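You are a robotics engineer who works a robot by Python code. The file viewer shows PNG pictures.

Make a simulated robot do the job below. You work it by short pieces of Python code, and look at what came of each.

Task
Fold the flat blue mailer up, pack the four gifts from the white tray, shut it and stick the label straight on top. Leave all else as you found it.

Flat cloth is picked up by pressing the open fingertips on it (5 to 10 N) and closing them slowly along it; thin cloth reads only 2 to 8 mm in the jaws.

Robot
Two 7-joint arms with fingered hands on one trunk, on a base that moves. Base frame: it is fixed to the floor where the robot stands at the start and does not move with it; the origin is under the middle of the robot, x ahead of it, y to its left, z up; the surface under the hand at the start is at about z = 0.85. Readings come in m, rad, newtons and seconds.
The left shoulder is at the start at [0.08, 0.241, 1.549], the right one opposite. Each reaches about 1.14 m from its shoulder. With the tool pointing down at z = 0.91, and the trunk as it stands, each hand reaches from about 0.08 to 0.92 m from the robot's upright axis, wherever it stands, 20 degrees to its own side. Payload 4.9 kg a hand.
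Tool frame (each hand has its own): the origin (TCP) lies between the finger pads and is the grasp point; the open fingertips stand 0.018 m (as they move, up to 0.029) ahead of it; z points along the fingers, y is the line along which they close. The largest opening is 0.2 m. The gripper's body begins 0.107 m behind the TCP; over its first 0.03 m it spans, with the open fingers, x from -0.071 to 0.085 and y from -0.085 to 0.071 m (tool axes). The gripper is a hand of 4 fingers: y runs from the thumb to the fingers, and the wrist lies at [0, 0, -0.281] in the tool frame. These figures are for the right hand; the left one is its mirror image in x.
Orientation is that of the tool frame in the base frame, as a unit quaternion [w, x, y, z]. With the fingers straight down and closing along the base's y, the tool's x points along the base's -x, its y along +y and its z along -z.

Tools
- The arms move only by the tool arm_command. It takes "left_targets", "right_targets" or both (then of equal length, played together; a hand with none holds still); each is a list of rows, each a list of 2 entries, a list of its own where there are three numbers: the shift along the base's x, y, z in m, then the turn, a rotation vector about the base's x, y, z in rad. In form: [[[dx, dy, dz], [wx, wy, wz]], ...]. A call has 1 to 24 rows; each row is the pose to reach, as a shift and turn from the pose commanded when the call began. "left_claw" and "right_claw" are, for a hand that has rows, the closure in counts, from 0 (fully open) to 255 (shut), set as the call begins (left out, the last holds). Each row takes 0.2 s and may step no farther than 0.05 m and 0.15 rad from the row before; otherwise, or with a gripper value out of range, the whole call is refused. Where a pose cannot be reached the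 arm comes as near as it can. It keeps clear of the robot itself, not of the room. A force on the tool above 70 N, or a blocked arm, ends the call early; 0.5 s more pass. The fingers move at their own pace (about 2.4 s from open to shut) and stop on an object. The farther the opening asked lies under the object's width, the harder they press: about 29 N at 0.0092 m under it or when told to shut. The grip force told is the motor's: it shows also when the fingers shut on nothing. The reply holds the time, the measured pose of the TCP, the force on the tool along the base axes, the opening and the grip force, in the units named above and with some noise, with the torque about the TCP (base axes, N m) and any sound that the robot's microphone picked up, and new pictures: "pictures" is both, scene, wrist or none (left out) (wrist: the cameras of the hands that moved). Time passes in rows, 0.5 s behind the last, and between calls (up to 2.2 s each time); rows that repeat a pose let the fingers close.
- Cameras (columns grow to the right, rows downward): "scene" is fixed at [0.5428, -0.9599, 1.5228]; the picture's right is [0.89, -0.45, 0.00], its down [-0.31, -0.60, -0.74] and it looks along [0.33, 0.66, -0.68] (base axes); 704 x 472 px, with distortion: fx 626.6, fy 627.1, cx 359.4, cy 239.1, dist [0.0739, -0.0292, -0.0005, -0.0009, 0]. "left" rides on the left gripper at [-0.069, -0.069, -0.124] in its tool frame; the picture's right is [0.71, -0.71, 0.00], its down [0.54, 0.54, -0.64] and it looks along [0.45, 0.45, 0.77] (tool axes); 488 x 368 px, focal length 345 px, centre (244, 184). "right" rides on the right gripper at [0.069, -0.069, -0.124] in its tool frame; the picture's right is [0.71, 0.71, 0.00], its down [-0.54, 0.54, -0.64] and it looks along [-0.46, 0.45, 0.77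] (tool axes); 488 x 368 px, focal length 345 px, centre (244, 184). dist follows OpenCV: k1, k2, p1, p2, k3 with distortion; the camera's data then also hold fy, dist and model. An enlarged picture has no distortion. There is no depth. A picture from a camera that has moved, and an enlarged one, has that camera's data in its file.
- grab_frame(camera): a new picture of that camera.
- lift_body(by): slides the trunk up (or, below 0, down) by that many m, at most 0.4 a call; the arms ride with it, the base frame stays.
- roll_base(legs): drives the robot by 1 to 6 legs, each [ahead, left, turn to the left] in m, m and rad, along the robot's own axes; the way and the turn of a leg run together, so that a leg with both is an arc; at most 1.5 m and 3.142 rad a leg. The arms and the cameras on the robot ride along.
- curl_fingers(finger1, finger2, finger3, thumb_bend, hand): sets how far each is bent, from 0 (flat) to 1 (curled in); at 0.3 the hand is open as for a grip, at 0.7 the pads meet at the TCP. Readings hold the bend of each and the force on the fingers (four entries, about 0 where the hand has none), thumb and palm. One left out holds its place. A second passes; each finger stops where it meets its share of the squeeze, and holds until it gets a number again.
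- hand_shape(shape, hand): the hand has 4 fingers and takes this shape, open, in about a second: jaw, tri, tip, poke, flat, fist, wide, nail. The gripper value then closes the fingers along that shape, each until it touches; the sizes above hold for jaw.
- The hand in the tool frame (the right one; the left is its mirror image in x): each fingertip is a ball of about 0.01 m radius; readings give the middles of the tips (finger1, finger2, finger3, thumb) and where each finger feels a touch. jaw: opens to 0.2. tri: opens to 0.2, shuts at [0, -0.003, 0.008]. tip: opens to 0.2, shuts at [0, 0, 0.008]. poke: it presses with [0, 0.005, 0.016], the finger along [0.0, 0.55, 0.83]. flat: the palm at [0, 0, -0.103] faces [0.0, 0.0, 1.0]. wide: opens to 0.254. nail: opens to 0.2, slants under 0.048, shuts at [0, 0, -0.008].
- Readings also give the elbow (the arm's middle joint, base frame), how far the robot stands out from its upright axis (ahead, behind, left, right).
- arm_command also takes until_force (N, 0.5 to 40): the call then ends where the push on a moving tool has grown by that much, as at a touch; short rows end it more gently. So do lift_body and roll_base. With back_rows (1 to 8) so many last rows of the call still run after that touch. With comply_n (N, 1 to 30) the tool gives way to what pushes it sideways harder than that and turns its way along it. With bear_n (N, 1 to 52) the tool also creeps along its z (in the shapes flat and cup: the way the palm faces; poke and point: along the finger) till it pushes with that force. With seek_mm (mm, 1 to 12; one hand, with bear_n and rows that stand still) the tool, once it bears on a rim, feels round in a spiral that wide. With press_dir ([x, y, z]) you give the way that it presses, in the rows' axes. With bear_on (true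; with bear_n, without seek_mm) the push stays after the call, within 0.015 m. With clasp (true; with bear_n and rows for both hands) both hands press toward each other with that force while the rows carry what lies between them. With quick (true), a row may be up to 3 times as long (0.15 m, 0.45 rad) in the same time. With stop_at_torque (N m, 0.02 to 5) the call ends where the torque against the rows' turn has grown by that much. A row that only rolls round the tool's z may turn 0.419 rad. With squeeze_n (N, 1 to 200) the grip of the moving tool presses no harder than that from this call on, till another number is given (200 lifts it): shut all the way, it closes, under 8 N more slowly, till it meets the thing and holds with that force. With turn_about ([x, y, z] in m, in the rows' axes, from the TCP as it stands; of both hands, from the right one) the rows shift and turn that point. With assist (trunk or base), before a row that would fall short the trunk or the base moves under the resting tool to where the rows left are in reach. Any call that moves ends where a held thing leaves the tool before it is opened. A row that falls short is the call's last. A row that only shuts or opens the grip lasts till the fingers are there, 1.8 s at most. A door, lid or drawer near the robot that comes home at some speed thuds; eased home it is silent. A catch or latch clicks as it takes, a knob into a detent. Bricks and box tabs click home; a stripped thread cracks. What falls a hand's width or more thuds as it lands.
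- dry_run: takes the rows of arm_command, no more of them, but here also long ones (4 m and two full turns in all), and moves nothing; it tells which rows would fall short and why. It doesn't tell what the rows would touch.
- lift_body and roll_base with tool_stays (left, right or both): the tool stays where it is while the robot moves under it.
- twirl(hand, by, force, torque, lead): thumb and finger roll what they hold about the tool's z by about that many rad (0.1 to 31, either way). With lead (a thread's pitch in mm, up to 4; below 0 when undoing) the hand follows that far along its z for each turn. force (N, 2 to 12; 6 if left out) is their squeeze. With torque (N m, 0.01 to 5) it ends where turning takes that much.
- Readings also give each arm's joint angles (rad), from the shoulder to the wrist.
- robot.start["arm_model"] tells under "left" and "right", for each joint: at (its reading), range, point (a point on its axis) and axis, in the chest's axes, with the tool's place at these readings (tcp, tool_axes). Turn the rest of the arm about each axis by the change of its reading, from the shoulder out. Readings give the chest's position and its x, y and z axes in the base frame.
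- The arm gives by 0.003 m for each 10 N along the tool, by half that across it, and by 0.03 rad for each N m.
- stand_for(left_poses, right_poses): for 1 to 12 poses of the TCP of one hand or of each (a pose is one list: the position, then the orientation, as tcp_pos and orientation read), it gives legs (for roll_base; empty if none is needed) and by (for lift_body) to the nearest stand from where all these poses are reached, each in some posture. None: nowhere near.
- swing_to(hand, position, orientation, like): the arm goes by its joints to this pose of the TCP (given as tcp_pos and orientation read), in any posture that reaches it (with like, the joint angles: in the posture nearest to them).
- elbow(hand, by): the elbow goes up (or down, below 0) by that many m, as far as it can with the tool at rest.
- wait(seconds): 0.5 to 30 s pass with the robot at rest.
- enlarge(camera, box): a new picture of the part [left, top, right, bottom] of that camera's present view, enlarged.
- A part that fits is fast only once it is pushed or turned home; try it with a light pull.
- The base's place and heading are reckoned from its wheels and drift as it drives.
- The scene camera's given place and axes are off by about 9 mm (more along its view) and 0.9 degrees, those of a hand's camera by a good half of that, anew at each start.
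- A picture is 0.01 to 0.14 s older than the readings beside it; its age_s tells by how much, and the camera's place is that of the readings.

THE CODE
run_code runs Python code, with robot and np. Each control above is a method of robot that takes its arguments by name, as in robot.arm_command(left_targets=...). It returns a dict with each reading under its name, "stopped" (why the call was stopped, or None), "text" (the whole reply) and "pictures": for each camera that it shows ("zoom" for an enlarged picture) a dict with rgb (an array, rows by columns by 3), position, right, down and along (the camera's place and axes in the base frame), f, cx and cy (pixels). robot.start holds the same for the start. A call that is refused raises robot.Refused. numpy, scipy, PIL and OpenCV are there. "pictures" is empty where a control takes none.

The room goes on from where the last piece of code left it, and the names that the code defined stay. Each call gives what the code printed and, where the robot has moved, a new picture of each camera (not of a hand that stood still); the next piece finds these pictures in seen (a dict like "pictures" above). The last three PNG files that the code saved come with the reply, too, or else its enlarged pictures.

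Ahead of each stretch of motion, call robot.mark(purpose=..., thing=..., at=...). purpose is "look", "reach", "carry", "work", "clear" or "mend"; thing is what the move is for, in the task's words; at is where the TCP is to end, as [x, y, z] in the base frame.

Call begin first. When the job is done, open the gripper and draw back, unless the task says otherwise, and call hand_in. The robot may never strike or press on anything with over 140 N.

Request:
begin()

```text
The code runs in /workdir/runs/start0.
t: 0.0
left_tcp_pos: [0.711, 0.4324, 1.0387]
left_orientation: [0.0, 0.0, 1.0, 0.0]
left_force: [-0.4, 0.6, -0.4]
left_moment: [0.01, -0.05, 0.02]
left_grip_width: 0.1999
left_gripper_force: 0.0
left_shape: jaw
left_bend: [0.3, 0.3, 0.3, 0.3]
left_finger forces: [0.1, 0.1, 0.0, 0.0, 0.0, 0.0]
left_fingertips: [[-0.1101, 0.0001, 0.008], [0.0001, 0.1094, 0.008], [0.1099, 0.0002, 0.008], [-0.0004, -0.1096, 0.0076]]
left_joint angles: [0.236, 0.534, 0.091, 1.478, -0.051, -2.005, 1.236]
left_elbow: [0.3345, 0.3056, 1.185]
right_tcp_pos: [0.6704, -0.2606, 1.0768]
right_orientation: [0.0, 0.0, 1.0, 0.0]
right_force: [0.6, -0.3, 0.6]
right_moment: [0.0, 0.01, 0.03]
right_grip_width: 0.2
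right_gripper_force: 0.1
right_shape: jaw
right_bend: [0.3, 0.3, 0.3, 0.3]
right_finger forces: [0.0, 0.0, 0.1, 0.0, 0.0, 0.1]
right_fingertips: [[0.1091, 0.0004, 0.0082], [0.0005, 0.1088, 0.0075], [-0.1088, 0.0003, 0.0079], [0.0002, -0.1105, 0.0079]]
right_joint angles: [0.876, 0.831, -1.293, 1.749, 0.843, -1.892, -0.93]
right_elbow: [0.3271, -0.4731, 1.2577]
trunk travel left (down, up): [-0.567, 0.273]
robot x, y, heading: [0.0007, -0.0034, -0.001]
stands out: [0.832, 0.3, 0.553, 0.567]
chest position: [0.0069, -0.0001, 1.5498]
chest axes: [[1.0, 0.0, -0.0047], [0.0, 1.0, 0.0002], [0.0047, -0.0002, 1.0]]
at 0 s; pictures: scene, right, left
```

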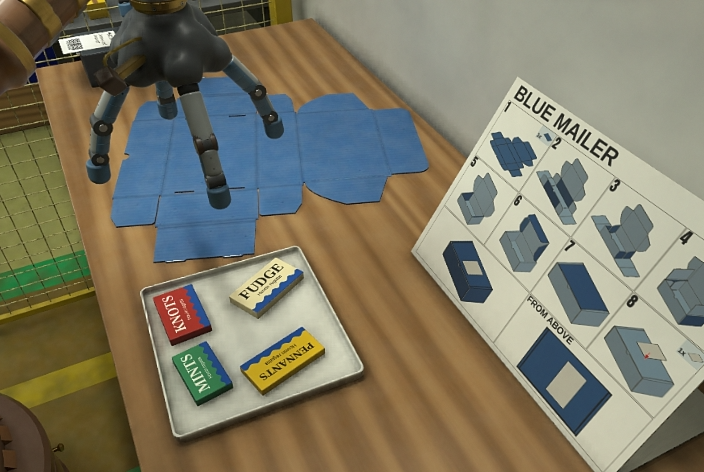

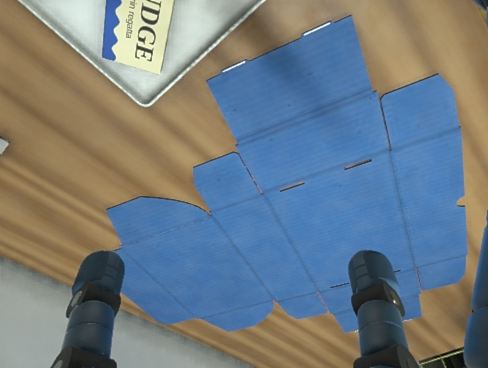

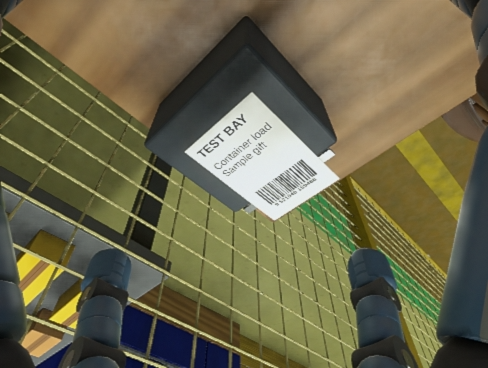

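```python
import cv2, json
from PIL import Image
def save(name, rgb):
    Image.fromarray(np.asarray(rgb).astype(np.uint8)).save(name)
print(robot.start.keys())
for k,v in robot.start['pictures'].items():
    print(k, {a:b for a,b in v.items() if a!='rgb'})
print(robot.start['arm_model'])
z=robot.enlarge(camera='scene', box=[400,60,704,300])
save('a.png', z['pictures']['zoom']['rgb'])
print({a:b for a,b in z['pictures']['zoom'].items() if a!='rgb'})
z=robot.enlarge(camera='scene', box=[420,220,704,472])
save('b.png', z['pictures']['zoom']['rgb'])
z=robot.enlarge(camera='scene', box=[90,60,450,290])
save('c.png', z['pictures']['zoom']['rgb'])
```

```text
dict_keys(['stopped', 'text', 't', 'left_tcp_pos', 'left_orientation', 'left_force', 'left_moment', 'left_grip_width', 'left_gripper_force', 'left_shape', 'left_bend', 'left_finger forces', 'left_fingertips', 'left_joint angles', 'left_elbow', 'right_tcp_pos', 'right_orientation', 'right_force', 'right_moment', 'right_grip_width', 'right_gripper_force', 'right_shape', 'right_bend', 'right_finger forces', 'right_fingertips', 'right_joint angles', 'right_elbow', 'trunk travel left (down, up)', 'robot x, y, heading', 'stands out', 'chest position', 'chest axes', 'pictures', 'arm_model'])
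scene {'position': array([ 0.5428, -0.9599,  1.5228]), 'right': array([ 0.8919, -0.4523,  0.    ]), 'down': array([-0.3063, -0.6039, -0.7359]), 'along': array([ 0.3328,  0.6563, -0.6771]), 'f': 626.6, 'cx': 359.4, 'cy': 239.1, 'fy': 627.1, 'dist': array([ 0.0739, -0.0292, -0.0005, -0.0009,  0.    ]), 'model': 'radial', 'age_s': 0.034}
right {'position': array([ 0.603 , -0.3284,  1.2014]), 'right': array([-0.7069,  0.7073,  0.001 ]), 'down': array([0.5431, 0.5419, 0.6414]), 'along': array([ 0.4531,  0.4539, -0.7673]), 'f': 344.8, 'cx': 244.0, 'cy': 184.0, 'age_s': 0.044}
left {'position': array([0.7816, 0.3635, 1.1609]), 'right': array([-0.7079, -0.7063, -0.0012]), 'down': array([-0.5418,  0.5419,  0.6424]), 'along': array([-0.4531,  0.4555, -0.7664]), 'f': 344.8, 'cx': 244.0, 'cy': 184.0, 'age_s': 0.047}
{'left': {'at': [0.23492, 0.5332, 0.09146, 1.47812, -0.04992, -2.00573, 1.23587], 'range': [[-1.8675, 1.8675], [-1.15192, 2.16421], [-2.56563, 2.56563], [0.03491, 2.56563], [-2.86234, 2.86234], [-2.00713, 2.00713], [-3.00197, 3.00197]], 'point': [[0.0722, 0.2412, 0.1108], [0.0728, 0.2412, 0.0005], [0.1396, 0.257, -0.1148], [0.3292, 0.306, -0.3625], [0.4593, 0.3491, -0.3433], [0.6987, 0.4329, -0.2231], [0.6993, 0.4328, -0.2931]], 'axis': [[-0.0047, 0.0002, 1.0], [0.2328, -0.9725, 0.0012], [-0.4984, -0.1182, 0.8589], [0.3081, -0.9502, 0.048], [-0.853, -0.2982, -0.4283], [0.3287, -0.9444, 0.0029], [-0.0082, 0.0002, 1.0]], 'slides': [False, False, False, False, False, False, False], 'tcp': [0.7011, 0.4328, -0.5038], 'tool_axes': [[-1.0, 0.0, -0.0082], [0.0, 1.0, -0.0002], [0.0082, -0.0002, -1.0]]}, 'right': {'at': [0.87581, 0.83008, -1.29346, 1.74899, 0.84369, -1.89194, -0.93044], 'range': [[-1.8675, 1.8675], [-1.15192, 2.16421], [-2.56563, 2.56563], [0.03491, 2.56563], [-2.86234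, 2.86234], [-2.00713, 2.00713], [-3.00197, 3.00197]], 'point': [[0.0722, -0.2407, 0.1108], [0.0727, -0.2407, 0.0005], [0.1366, -0.3168, -0.0897], [0.3209, -0.4746, -0.2917], [0.4468, -0.4193, -0.2751], [0.6596, -0.2601, -0.1847], [0.6602, -0.2602, -0.2547]], 'axis': [[0.0047, -0.0002, -1.0], [-0.768, -0.6404, -0.0035], [0.4757, -0.5669, -0.6725], [0.2021, -0.6737, 0.7109], [0.7582, 0.567, 0.3218], [0.5975, -0.8019, 0.0052], [0.0084, -0.0003, -1.0]], 'slides': [False, False, False, False, False, False, False], 'tcp': [0.6619, -0.2602, -0.4654], 'tool_axes': [[-1.0, 0.0, -0.0084], [0.0, 1.0, -0.0003], [0.0084, -0.0003, -1.0]]}}
{'position': array([ 0.5428, -0.9599,  1.5228]), 'right': array([ 0.8919, -0.4523,  0.    ]), 'down': array([-0.3063, -0.6039, -0.7359]), 'along': array([ 0.3328,  0.6563, -0.6771]), 'f': 1243.6, 'cx': 4.1, 'cy': 352.8, 'age_s': 0.034}
at 0 s; pictures: a.png, b.png, c.png
```

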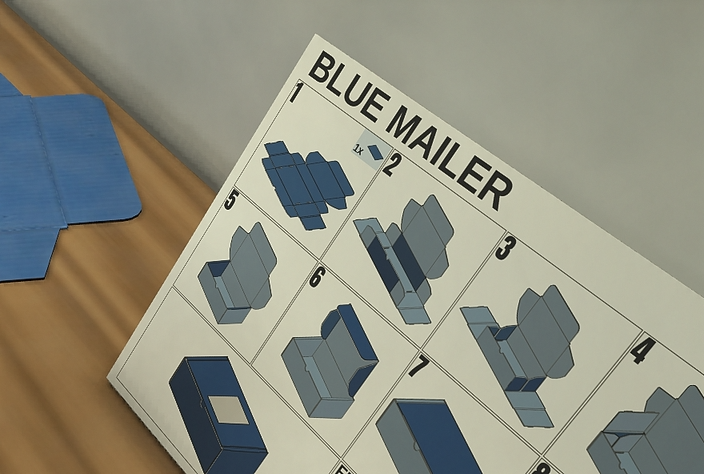

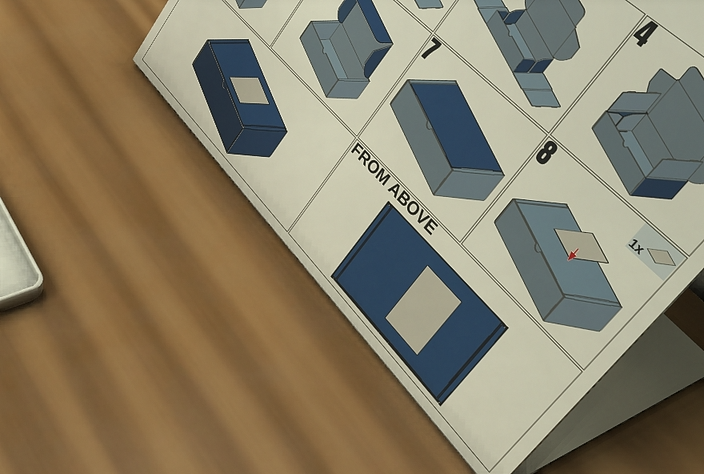

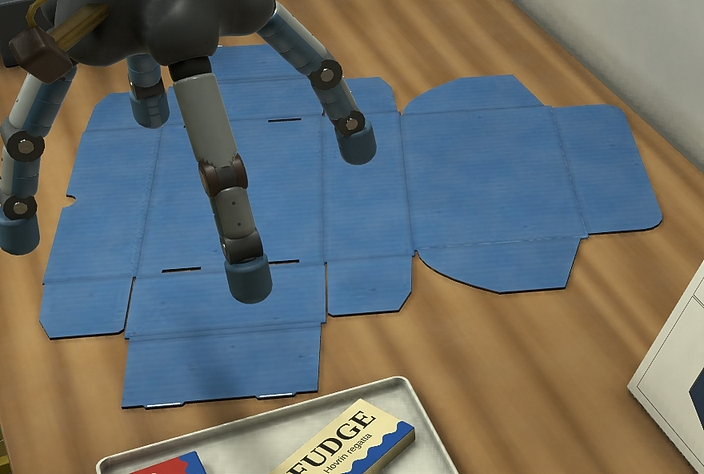

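```python
def zoom(cam, box, name=None):
    z=robot.enlarge(camera=cam, box=[int(b) for b in box])['pictures']['zoom']
    if name: save(name, z['rgb'])
    return z
zoom('scene',[480,110,620,235],'a.png')
zoom('scene',[570,180,704,340],'b.png')
zoom('scene',[440,160,570,290],'c.png')
```

```text
at 0 s; pictures: a.png, b.png, c.png
```

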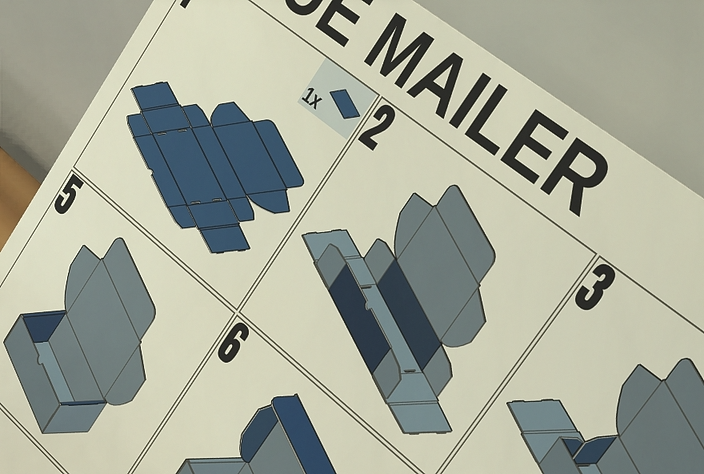

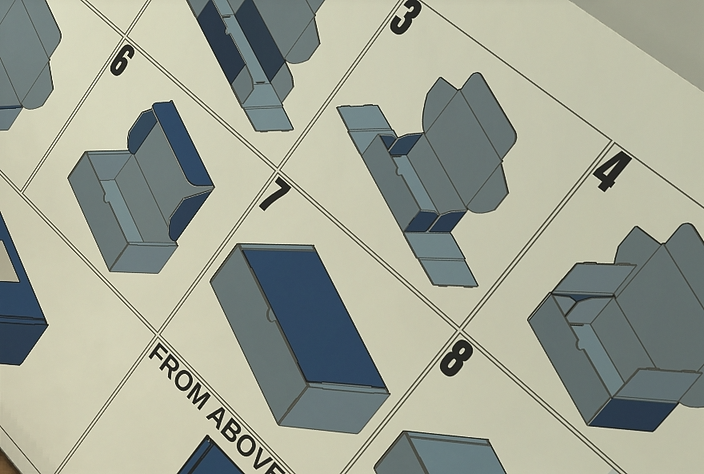

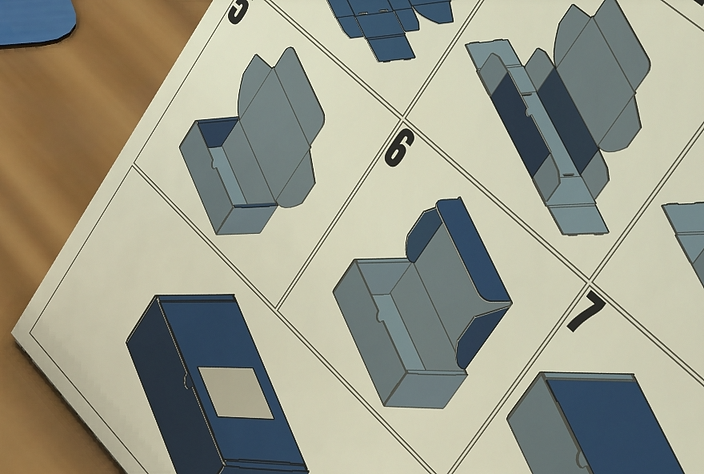

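```python
def cam_R(c): return np.array([c['right'],c['down'],c['along']],float)
def proj(c,P):
    P=np.asarray(P,float); sh=P.shape[:-1]
    q=(P.reshape(-1,3)-np.asarray(c['position']))@cam_R(c).T
    x=q[:,0]/q[:,2]; y=q[:,1]/q[:,2]
    d=c.get('dist')
    if d is not None:
        k1,k2,p1,p2,k3=d; r2=x*x+y*y
        s=1+k1*r2+k2*r2**2+k3*r2**3
        x,y=x*s+2*p1*x*y+p2*(r2+2*x*x), y*s+p1*(r2+2*y*y)+2*p2*x*y
    u=c['f']*x+c['cx']; v=c.get('fy',c['f'])*y+c['cy']
    u[q[:,2]<=0]=-1e4
    return np.stack([u,v],-1).reshape(sh+(2,))
def ray(c,uv):
    x=(uv[0]-c['cx'])/c['f']; y=(uv[1]-c['cy'])/c.get('fy',c['f'])
    d=c.get('dist')
    if d is not None:
        p=cv2.undistortPoints(np.array([[[x,y]]],float),np.eye(3),np.asarray(d,float))[0,0]; x,y=p
    r=np.array([x,y,1.])@cam_R(c); return r/np.linalg.norm(r)
def hit(c,uv,z):
    r=ray(c,uv); p=np.asarray(c['position']); return p+r*(z-p[2])/r[2]
def tri(obs):
    A=np.zeros((3,3)); b=np.zeros(3)
    for c,uv in obs:
        r=ray(c,uv); M=np.eye(3)-np.outer(r,r); A+=M; b+=M@np.asarray(c['position'])
    P=np.linalg.solve(A,b)
    return P,[round(float(np.linalg.norm(np.cross(ray(c,uv),P-c['position']))),4) for c,uv in obs]
def ortho(c,z,x0,x1,y0,y1,res=0.001,grid=0.05):
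    # picture: up=+x, left=+y
    xs=np.arange(x1,x0,-res); ys=np.arange(y1,y0,-res)
    X,Y=np.meshgrid(xs,ys,indexing='ij')
    uv=proj(c,np.stack([X,Y,np.full_like(X,z)],-1)).astype(np.float32)
    im=cv2.remap(np.ascontiguousarray(c['rgb']),uv[...,0],uv[...,1],cv2.INTER_CUBIC)
    if grid:
        for x in np.arange(np.ceil(x0/grid)*grid,x1,grid):
            r=int(round((x1-x)/res)); cv2.line(im,(0,r),(8,r),(255,255,0),1); cv2.putText(im,'%.2f'%x,(8,r+3),0,0.35,(255,255,0),1)
            for y in np.arange(np.ceil(y0/grid)*grid,y1,grid):
                cv2.circle(im,(int(round((y1-y)/res)),r),1,(255,255,0),-1)
        for y in np.arange(np.ceil(y0/grid)*grid,y1,grid):
            cc=int(round((y1-y)/res)); cv2.putText(im,'%.2f'%y,(cc-14,12),0,0.35,(255,255,0),1)
    return im
S0=robot.start['pictures']
save('a.png',ortho(S0['scene'],0.85,0.45,1.25,-0.65,0.6,0.00125))
save('b.png',ortho(S0['right'],0.85,0.45,1.25,-0.65,0.6,0.00125))
save('c.png',ortho(S0['left'],0.85,0.45,1.25,-0.05,0.8,0.00125))
```

```text
at 0 s; pictures: a.png, b.png, c.png
```

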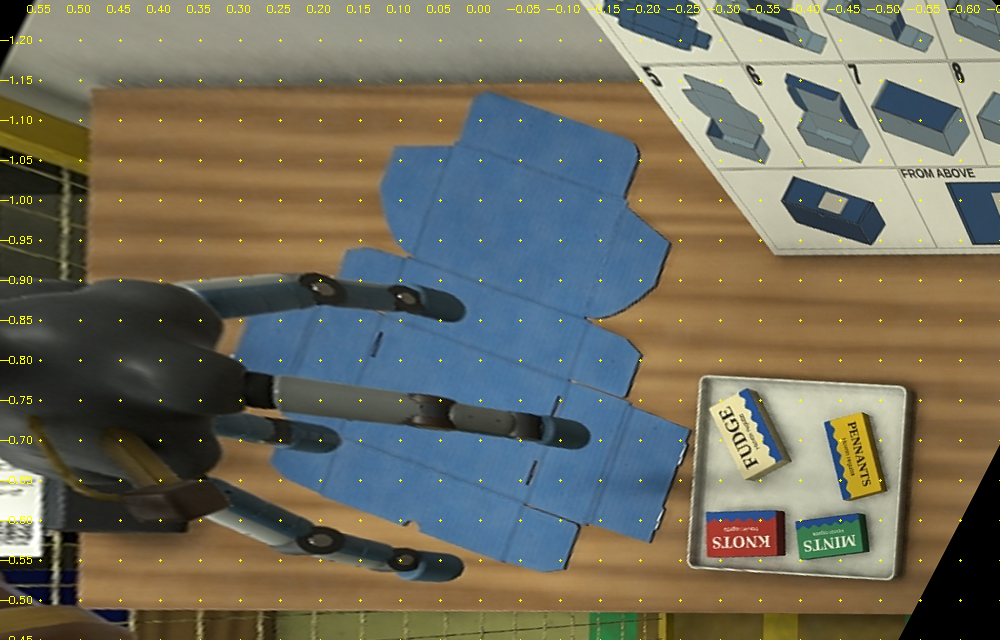

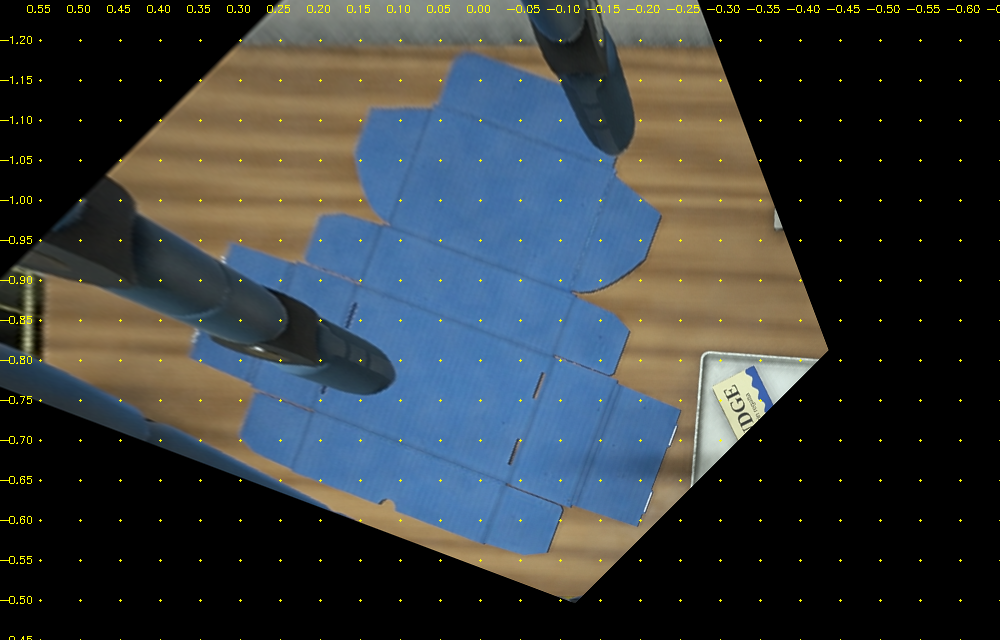

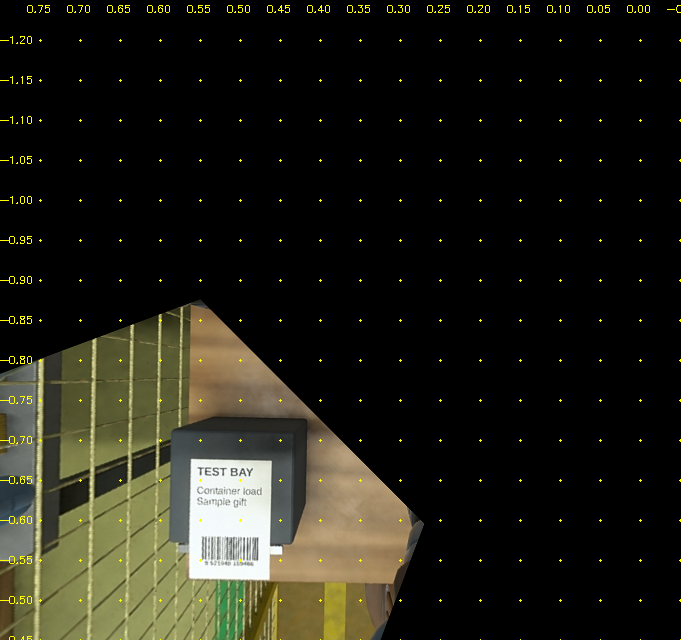

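```python
Z={}
Z['s1']=zoom('scene',[100,150,280,271],'a.png')
Z['s2']=zoom('scene',[250,80,440,220],'b.png')
Z['s3']=zoom('scene',[70,60,290,210],'c.png')
for k in Z: print(k,Z[k]['rgb'].shape,Z[k]['f'],Z[k]['cx'],Z[k]['cy'])
```

```text
s1 (474, 704, 3) 2460.7 1010.4 348.5
s2 (474, 704, 3) 2132.1 400.5 538.1
s3 (474, 704, 3) 1991.1 914.1 564.4
at 0 s; pictures: a.png, b.png, c.png
```

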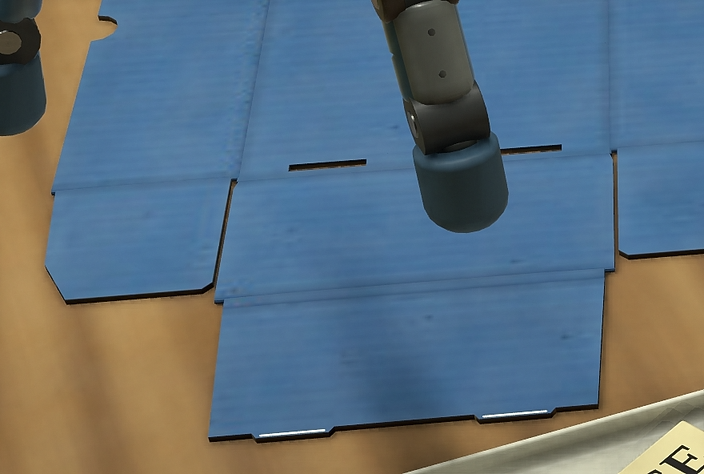

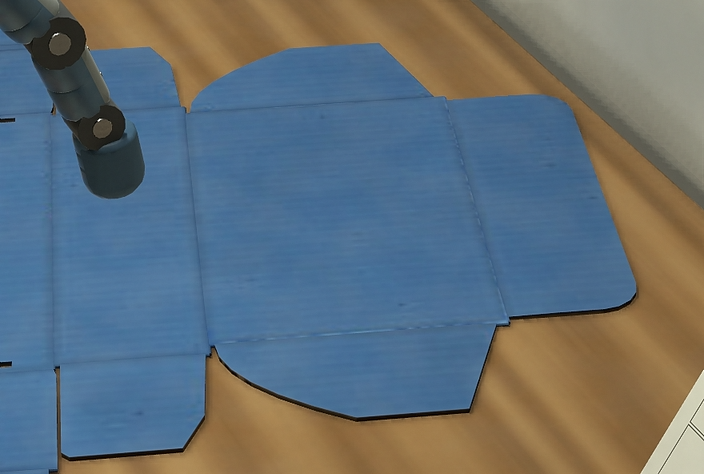

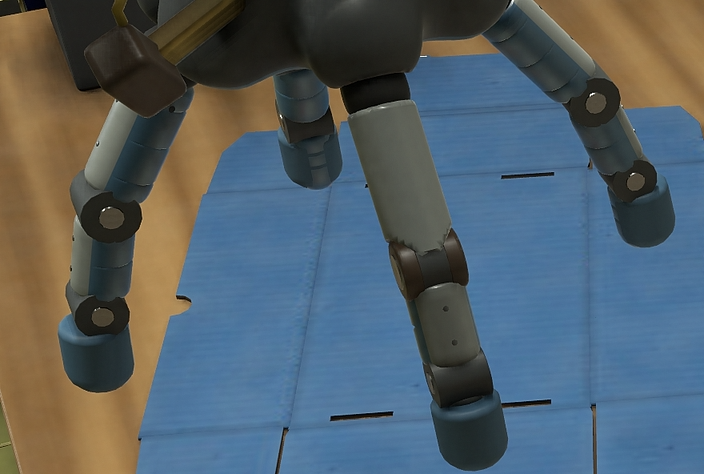

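```python
Z['r1']=zoom('right',[180,0,400,200],'a.png')
Z['r2']=zoom('right',[90,140,330,340],'b.png')
Z['r3']=zoom('right',[300,60,488,340],'c.png')
for k in Z: print(k,Z[k]['rgb'].shape,Z[k]['f'],Z[k]['cx'],Z[k]['cy'])
```

```text
s1 (474, 704, 3) 2460.7 1010.4 348.5
s2 (474, 704, 3) 2132.1 400.5 538.1
s3 (474, 704, 3) 1991.1 914.1 564.4
r1 (368, 488, 3) 634.5 159.4 338.6
r2 (368, 488, 3) 634.5 306.6 81.0
r3 (368, 488, 3) 453.2 167.3 163.0
at 0 s; pictures: a.png, b.png, c.png
```

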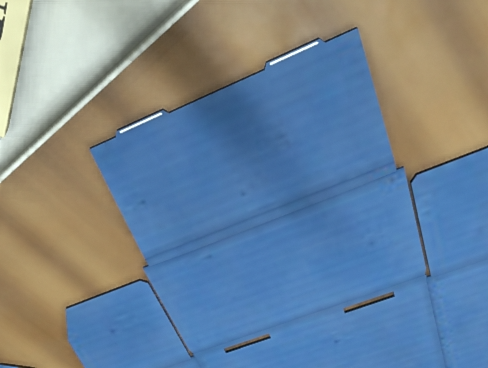

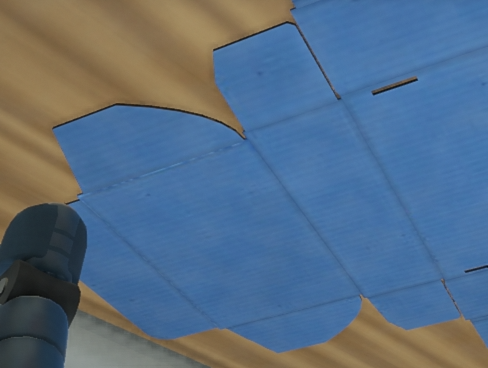

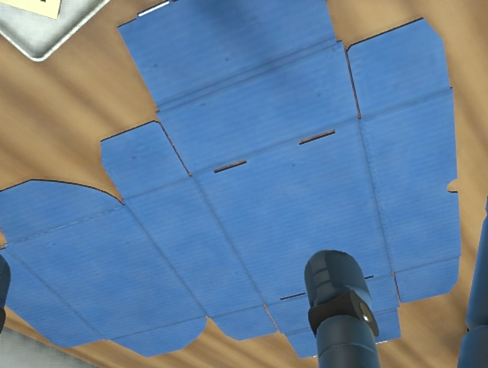

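```python
from scipy.spatial.transform import Rotation as Rot
def q2R(q): return Rot.from_quat([q[1],q[2],q[3],q[0]]).as_matrix()
def R2q(R):
    q=Rot.from_matrix(R).as_quat(); return [q[3],q[0],q[1],q[2]]
st=robot.start
def tips(r,h):
    return np.asarray(r[h+'_tcp_pos'])+np.asarray(r[h+'_fingertips'])@q2R(r[h+'_orientation']).T
corr={'A':[('s1',(209,436)),('r1',(357,29))],'B':[('s1',(598,404)),('r1',(91,148))],
'C':[('s1',(289,167)),('r1',(394,295))],'C2':[('s1',(366,161)),('r1',(345,310))],
'D':[('s1',(561,147)),('r1',(225,350))],'E':[('s1',(234,180)),('r1',(428,276))],
'F':[('s1',(614,152)),('r1',(191,356))],'G':[('s2',(212,346)),('r2',(244,137))],
'H':[('s2',(470,409)),('r2',(54,129))],'H2':[('s2',(357,417)),('r2',(117,106))],
'I':[('s2',(186,110)),('r2',(362,296))],'J':[('s2',(380,43)),('r2',(280,352))],
'K':[('s3',(177,298)),('r3',(458,192))],'L':[('s3',(501,177)),('r3',(305,294))],'L2':[('s3',(554,174)),('r3',(281,299))]}
for k,o in corr.items():
    P,e=tri([(Z[c],uv) for c,uv in o]); print(k,P.round(4),e)
def overlay(c,P,rad=None,col=(255,0,0),im=None):
    im=np.ascontiguousarray(c['rgb']).copy() if im is None else im
    for p in np.asarray(P).reshape(-1,3):
        uv=proj(c,p[None])[0]
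        if abs(uv).max()>5000: continue
        r=2 if rad is None else int(round(c['f']*rad/((p-c['position'])@c['along'])))
        cv2.circle(im,(int(round(uv[0])),int(round(uv[1]))),r,col,1)
    return im
save('a.png',overlay(Z['s3'],tips(st,'right'),0.01))
save('b.png',overlay(S0['right'],tips(st,'right'),0.01))
save('c.png',overlay(S0['left'],tips(st,'left'),0.01))
```

```text
A [ 0.5829 -0.184   0.8237] [0.0089, 0.0089]
B [ 0.7269 -0.2511  0.8445] [0.0115, 0.0115]
C [ 0.6624 -0.012   0.8185] [0.0133, 0.0133]
C2 [ 0.6922 -0.0395  0.8327] [0.0133, 0.0133]
D [ 0.7673 -0.0912  0.8541] [0.0139, 0.0139]
E [0.6381 0.0033 0.8062] [0.0125, 0.0125]
F [ 0.7867 -0.1064  0.8562] [0.0144, 0.0144]
G [ 0.8595 -0.1326  0.8626] [0.0131, 0.0131]
H [ 0.9547 -0.2342  0.8593] [0.0126, 0.0126]
H2 [ 0.9026 -0.2144  0.8591] [0.013, 0.013]
I [0.9196 0.0548 0.8847] [0.0127, 0.0127]
J [1.0584 0.0859 0.8754] [0.0117, 0.0117]
K [0.6161 0.3326 0.6943] [0.0111, 0.0111]
L [0.7913 0.0678 0.9061] [0.0141, 0.0141]
L2 [0.825  0.0747 0.8941] [0.0134, 0.0134]
at 0 s; pictures: a.png, b.png, c.png
```

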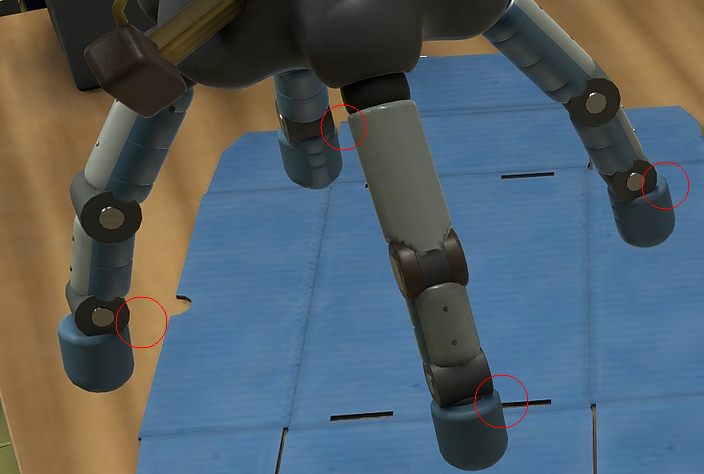

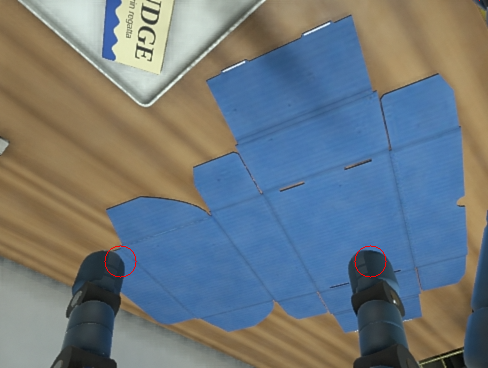

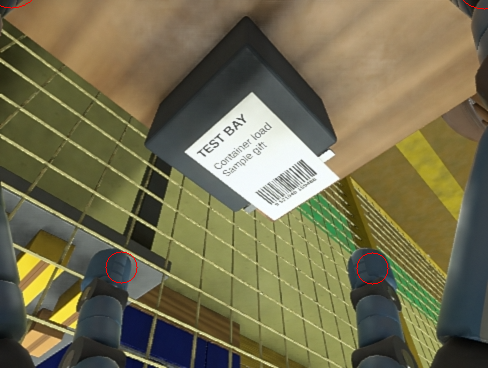

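```python
Z['rf1']=zoom('right',[50,230,170,320]); Z['rf2']=zoom('right',[315,230,435,320])
Z['lf1']=zoom('left',[50,230,170,320]); Z['lf2']=zoom('left',[315,230,435,320])
im=np.vstack([np.hstack([Z['rf1']['rgb'],Z['rf2']['rgb']]),np.hstack([Z['lf1']['rgb'],Z['lf2']['rgb']])])
save('a.png',im)
Z['sl']=zoom('scene',[20,10,150,97],'b.png')
Z['ll']=zoom('left',[130,0,370,230],'c.png')
```

```text
at 0 s; pictures: a.png, b.png, c.png
```

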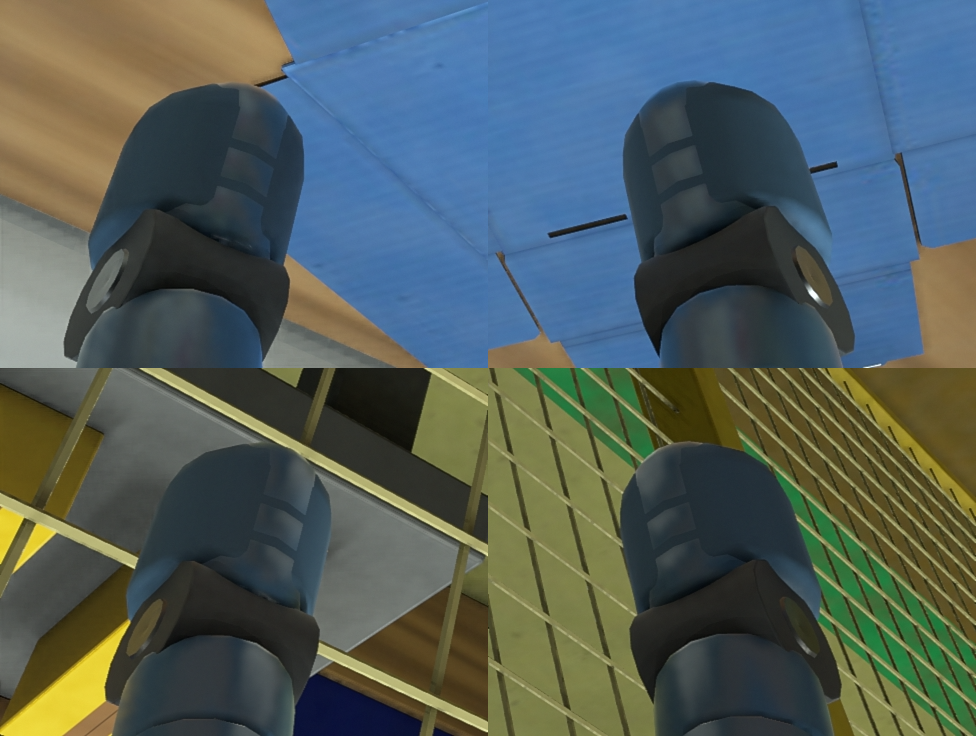

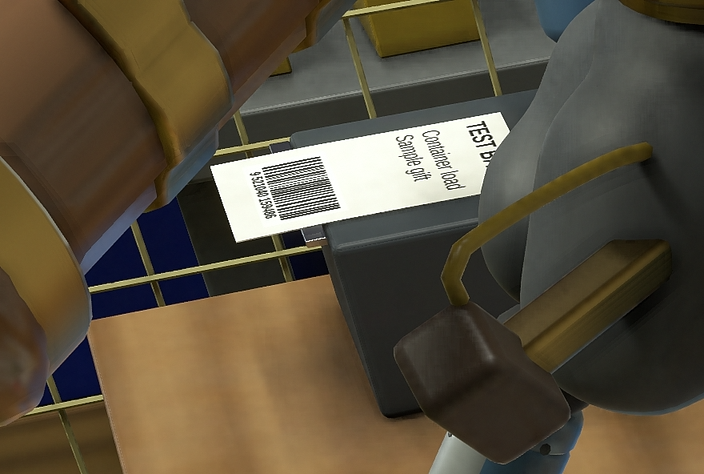

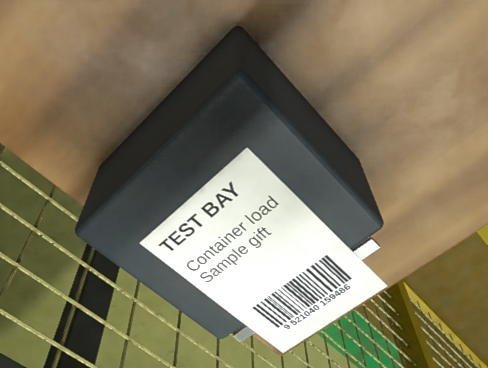

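```python
from scipy.optimize import least_squares
# each picture remembers which mount it is from
for k in Z: Z[k]['cam']={'s':'scene','r':'right','l':'left'}[k[0]]
for k in S0: S0[k]['cam']=k
CAL={'scene':np.zeros(6),'right':np.zeros(6),'left':np.zeros(6)}
def fix(c,cal=None):
    d=(CAL if cal is None else cal)[c['cam']]
    R=cam_R(c); u,_,vt=np.linalg.svd(R); R=u@vt
    o=dict(c); o['position']=np.asarray(c['position'])+d[:3]@R
    R2=Rot.from_rotvec(d[3:]).as_matrix()@R
    o['right'],o['down'],o['along']=R2
    return o
# blank features: name -> (u expr, v expr), side s=-1 right, +1 left
names=['x0','y0','th','zt','W2','L2','vin','uin','vs','us1','us2','ub','vl','ud1','ud2','vd','uf','vo','uo','ve','ul','un','rof','zof']
p0=dict(x0=0.76,y0=0.06,th=-0.35,zt=0.853,W2=0.08,L2=0.125,vin=0.28,uin=0.076,vs=0.118,us1=0.025,us2=0.06,ub=0.16,vl=0.12,ud1=0.24,ud2=0.3,vd=0.19,uf=0.16,vo=0.2,uo=0.08,ve=0.2,ul=0.32,un=0.008,rof=0.0035,zof=-0.003)
OBS=[('s1',(209,436),'-uin','-vin'),('r1',(357,29),'-uin','-vin'),('s1',(598,404),'uin','-vin'),('r1',(91,148),'uin','-vin'),
('s1',(289,167),'-us2','-vs'),('r1',(394,295),'-us2','-vs'),('s1',(366,161),'-us1','-vs'),('r1',(345,310),'-us1','-vs'),
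('s1',(561,147),'us2','-vs'),('r1',(225,350),'us2','-vs'),('r1',(270,337),'us1','-vs'),
('s1',(234,180),'-W2','-L2'),('r1',(428,276),'-W2','-L2'),('s1',(614,152),'W2','-L2'),('r1',(191,356),'W2','-L2'),
('s2',(212,346),'ub','-vl'),('r2',(244,137),'ub','-vl'),('s2',(186,110),'ub','vl'),('r2',(362,296),'ub','vl'),
('s2',(470,409),'ud2','-vd'),('r2',(54,129),'ud2','-vd'),('s2',(357,417),'ud1','-vd'),('r2',(117,106),'ud1','-vd'),
('s2',(380,43),'ud2','vd'),('r2',(280,352),'ud2','vd'),('s2',(290,48),'ud1','vd'),('r2',(326,343),'ud1','vd'),
('s3',(177,296),'-uf','un'),('r3',(458,192),'-uf','un'),('s3',(170,315),'-uf','-un'),('r3',(457,178),'-uf','-un'),
('s3',(501,177),'us1','vs'),('s3',(554,174),'us2','vs'),('rf2',(549-488,235),'us2','vs'),('rf2',(626-488,217),'us1','vs'),('rf2',(837-488,164),'-us2','vs'),
('rf2',(898-488,154),'-W2','L2'),('rf2',(499-488,252),'W2','L2'),
('s1',(215,299),'-uo','-vo'),('s1',(614,268),'uo','-vo'),('r1',(403,168),'-uo','-vo'),('r1',(144,268),'uo','-vo'),('rf2',(918-488,259),'-uo','vo'),
('s2',(509,323),'ul','-vl'),('s2',(446,97),'ul','vl'),('rf1',(282,67),'ul','-vl'),
]
TR=q2R(st['right_orientation']); TP=np.array(st['right_tcp_pos'])
TRl=q2R(st['left_orientation']); TPl=np.array(st['left_tcp_pos'])
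dirs=np.array([[1,0,0],[0,1,0],[-1,0,0],[0,-1,0]],float)
TIPOBS=[('s3',(98,358),0),('s3',(311,158),1),('s3',(644,217),2),('s3',(470,435),3)]
def val(p,e): return -p[e[1:]] if e[0]=='-' else p[e]
def uv2w(p,u,v,z=None):
    c,s=np.cos(p['th']),np.sin(p['th'])
    return np.array([p['x0']+c*u-s*v,p['y0']+s*u+c*v,p['zt'] if z is None else z])
def unpack(x):
    return dict(zip(names,x[:len(names)])),{'scene':x[-18:-12],'right':x[-12:-6],'left':x[-6:]}
def res(x):
    p,cal=unpack(x); r=[]; C={k:fix(Z[k],cal) for k in Z}
    for k,uv,eu,ev in OBS:
        r+=list((proj(C[k],uv2w(p,val(p,eu),val(p,ev))[None])[0]-uv)/(2.0 if k[0]=='s' or k[1]=='f' else 1.0))
    for k,uv,i in TIPOBS:
        P=TP+TR@(dirs[i]*(0.11+p['rof'])+[0,0,0.008+p['zof']])
        r+=list((proj(C[k],P[None])[0]-uv)/3)
    for k,uv,P in [('rf1',(238,138),TP+TR@[-0.1095,0,0.008]),('rf2',(203,136),TP+TR@[0,0.1095,0.008]),('lf1',(268,130),TPl+TRl@[0,0.1095,0.008]),('lf2',(198,128),TPl+TRl@[0.1095,0,0.008])]:
        r+=list((proj(C[k],P[None])[0]-uv)/6)
    r+=list(cal['scene'][:3]/[0.006,0.006,0.01])+list(cal['scene'][3:]/0.012)
    for h in('right','left'): r+=list(cal[h][:3]/[0.003,0.003,0.005])+list(cal[h][3:]/0.007)
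    r+=[(p['zt']-0.853)/0.01,(p['rof']-0.003)/0.003,(p['zof']+0.003)/0.003]
    return np.array(r)
x0=np.r_[[p0[n] for n in names],np.zeros(18)]
sol=least_squares(res,x0,loss='soft_l1',f_scale=1.5)
p,cal=unpack(sol.x); CAL=cal
cov=np.linalg.inv(sol.jac.T@sol.jac); sd=np.sqrt(np.diag(cov))
for n,s_ in zip(names,sd): print(n,round(p[n],4),'+-',round(s_,4))
for k in cal: print(k,cal[k].round(4))
print(res(sol.x).round(1))
save('a.png',ortho(fix(S0['scene']),p['zt'],0.45,1.25,-0.65,0.6,0.00125))
save('b.png',ortho(fix(S0['right']),p['zt'],0.45,1.25,-0.65,0.6,0.00125))
```

```text
Traceback (most recent call last):
  File "code8", line 56, in <module>
    cov=np.linalg.inv(sol.jac.T@sol.jac); sd=np.sqrt(np.diag(cov))
numpy.linalg.LinAlgError: Singular matrix
at 0 s; pictures: none, as the robot has not moved
```

```python
cov=np.linalg.pinv(sol.jac.T@sol.jac); sd=np.sqrt(np.diag(cov))
for n,s_ in zip(names,sd): print(n,round(p[n],4),'+-',round(s_,4))
for k in cal: print(k,cal[k].round(4))
print(res(sol.x).round(1))
save('a.png',ortho(fix(S0['scene']),p['zt'],0.45,1.25,-0.65,0.6,0.00125))
save('b.png',ortho(fix(S0['right']),p['zt'],0.45,1.25,-0.65,0.6,0.00125))
```

```text
x0 0.7667 +- 0.0021
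y0 0.0642 +- 0.0043
th -0.3518 +- 0.0042
zt 0.852 +- 0.0036
W2 0.0843 +- 0.0009
L2 0.1305 +- 0.0016
vin 0.3002 +- 0.0032
uin 0.0761 +- 0.0009
vs 0.125 +- 0.0015
us1 0.027 +- 0.0005
us2 0.0605 +- 0.0007
ub 0.1655 +- 0.0018
vl 0.123 +- 0.0015
ud1 0.2349 +- 0.0025
ud2 0.2921 +- 0.0031
vd 0.1928 +- 0.0021
uf 0.1638 +- 0.0018
vo 0.2144 +- 0.0024
uo 0.0833 +- 0.0009
ve 0.1351 +- 0.0
ul 0.3249 +- 0.0034
un 0.0108 +- 0.0009
rof 0.0027 +- 0.0012
zof -0.0039 +- 0.0015
scene [ 0.0053  0.0019 -0.0002 -0.0212 -0.0079 -0.0057]
right [ 0.0021 -0.0013  0.0051  0.0057 -0.0094  0.0005]
left [ 0.0032  0.0022 -0.0024  0.0026 -0.0039 -0.0001]
[-0.1  0.5 -0.5 -0.2 -0.5  0.1 -0.3  1.2  0.2  0.2 -0.3 -0.9 -0.3  0.4
 -0.4  0.6  0.3  0.1  0.4  0.8 -0.3 -1.1 -0.  -0.5  0.3 -0.3  0.3 -0.8
  1.2 -0.   0.1  0.2  1.6  1.1  0.9  0.3 -0.3 -0.3 -0.5 -0.2  0.  -0.1
  0.2  0.2 -0.  -0.7 -0.6  0.  -1.4  1.   0.1  0.3 -0.3 -1.  -0.6 -0.5
 -0.2  0.1  0.2  0.1  0.   0.4  0.7  0.1  0.2 -0.1  0.  -0.3 -0.1 -0.9
 -0.1 -0.6  0.4  0.6  0.3  1.  -0.   0.1 -0.2 -0.2 -0.2 -0.   0.1  0.2
  0.5  0.4  0.3  0.6 -0.8 -1.4 -0.5 -0.7  0.   0.1  0.3  0.1 -0.  -0.3
  0.4  0.   0.1 -0.1  0.5 -0.2  0.1 -0.   0.2  0.2  0.9  0.3 -0.  -1.8
 -0.7 -0.5  0.7 -0.4  1.   0.8 -1.3  0.1  1.1  0.7 -0.5  0.4 -0.6 -0.
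 -0.1 -0.1 -0.3]
at 0 s; pictures: a.png, b.png
```

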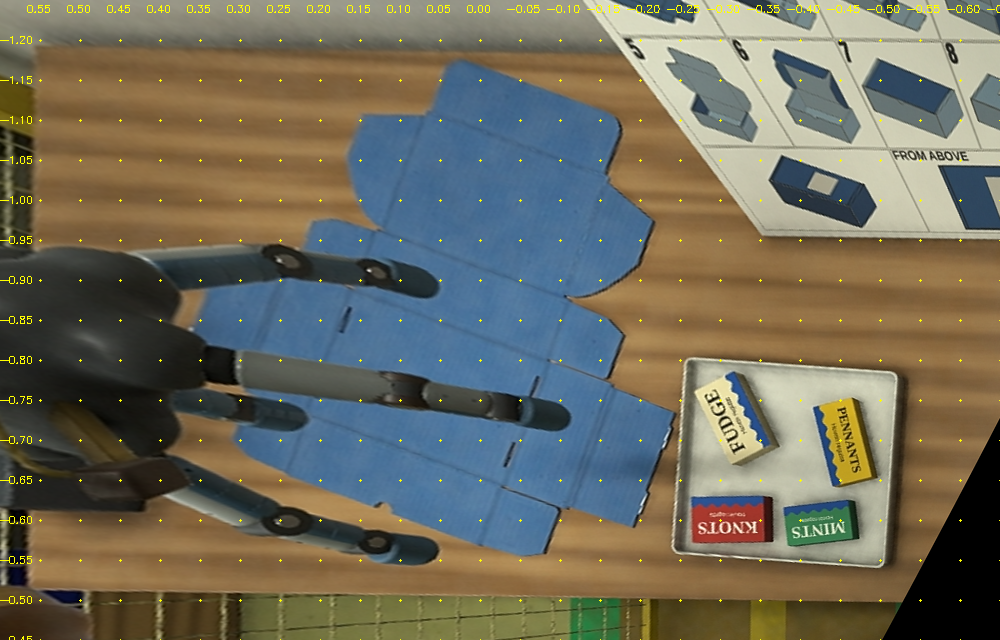

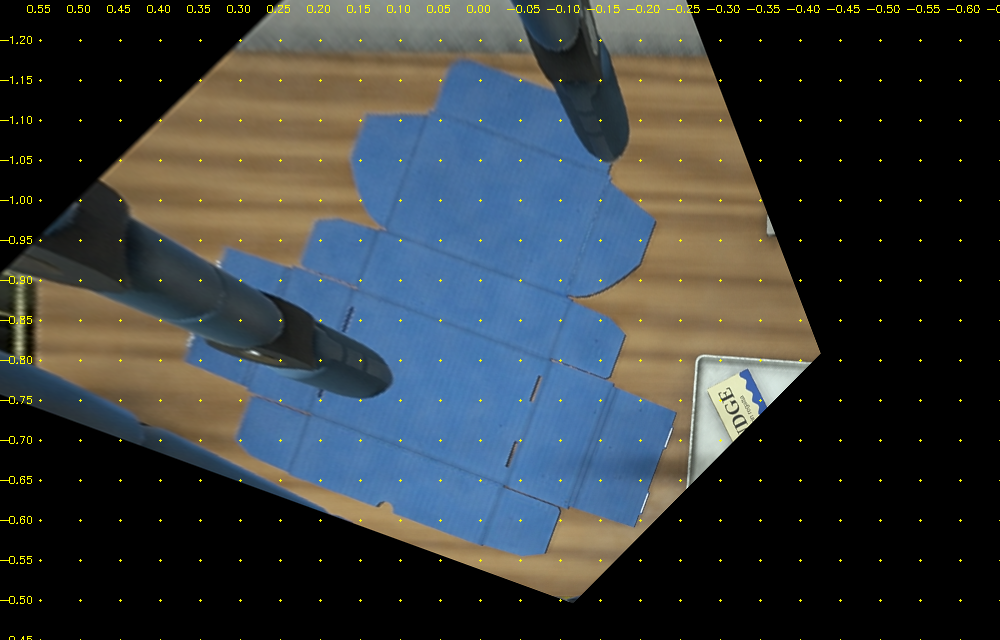

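```python
BX=dict(p)
def B2W(P,b=None):
    b=BX if b is None else b
    P=np.asarray(P,float); c,s=np.cos(b['th']),np.sin(b['th'])
    return np.stack([b['x0']+c*P[...,0]-s*P[...,1],b['y0']+s*P[...,0]+c*P[...,1],P[...,2]+ZT],-1)
def W2B(P,b=None):
    b=BX if b is None else b
    P=np.asarray(P,float); c,s=np.cos(b['th']),np.sin(b['th']); dx=P[...,0]-b['x0']; dy=P[...,1]-b['y0']
    return np.stack([c*dx+s*dy,-s*dx+c*dy,P[...,2]-ZT],-1)
ZT=0.85
def bortho(cs,h,u0,u1,v0,v1,res=0.0007,grid=0.02):
    us=np.arange(u1,u0,-res); vs=np.arange(v1,v0,-res)
    U,V=np.meshgrid(us,vs,indexing='ij'); P=B2W(np.stack([U,V,np.full_like(U,h)],-1))
    im=np.zeros(U.shape+(3,),np.uint8)
    for c in cs:
        uv=proj(c,P).astype(np.float32); H_,W_=c['rgb'].shape[:2]
        m=(uv[...,0]>0)&(uv[...,0]<W_-1)&(uv[...,1]>0)&(uv[...,1]<H_-1)
        im[m]=cv2.remap(np.ascontiguousarray(c['rgb']),uv[...,0],uv[...,1],cv2.INTER_CUBIC)[m]
    if grid:
        for u in np.arange(np.ceil(u0/grid)*grid,u1,grid):
            r=int(round((u1-u)/res)); cv2.putText(im,'%d'%round(u*1000),(2,r+3),0,0.35,(255,255,0),1)
            for v in np.arange(np.ceil(v0/grid)*grid,v1,grid):
                im[min(r,im.shape[0]-1),min(int(round((v1-v)/res)),im.shape[1]-1)]=(255,255,0)
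        for v in np.arange(np.ceil(v0/grid)*grid,v1,grid):
            cv2.putText(im,'%d'%round(v*1000),(int(round((v1-v)/res))-10,10),0,0.3,(255,255,0),1)
    return im
save('a.png',bortho([fix(S0['scene'])]+[fix(Z[k]) for k in('s3','s2','s1')],0.002,-0.2,0.43,-0.34,0.34))
save('b.png',bortho([fix(S0['right'])]+[fix(Z[k]) for k in('r3','r2','r1','rf1','rf2')],0.002,-0.2,0.43,-0.34,0.34))
z=zoom('scene',[145,225,262,303],'c.png'); z['cam']='scene'; Z['s4']=z
```

```text
at 0 s; pictures: a.png, b.png, c.png
```

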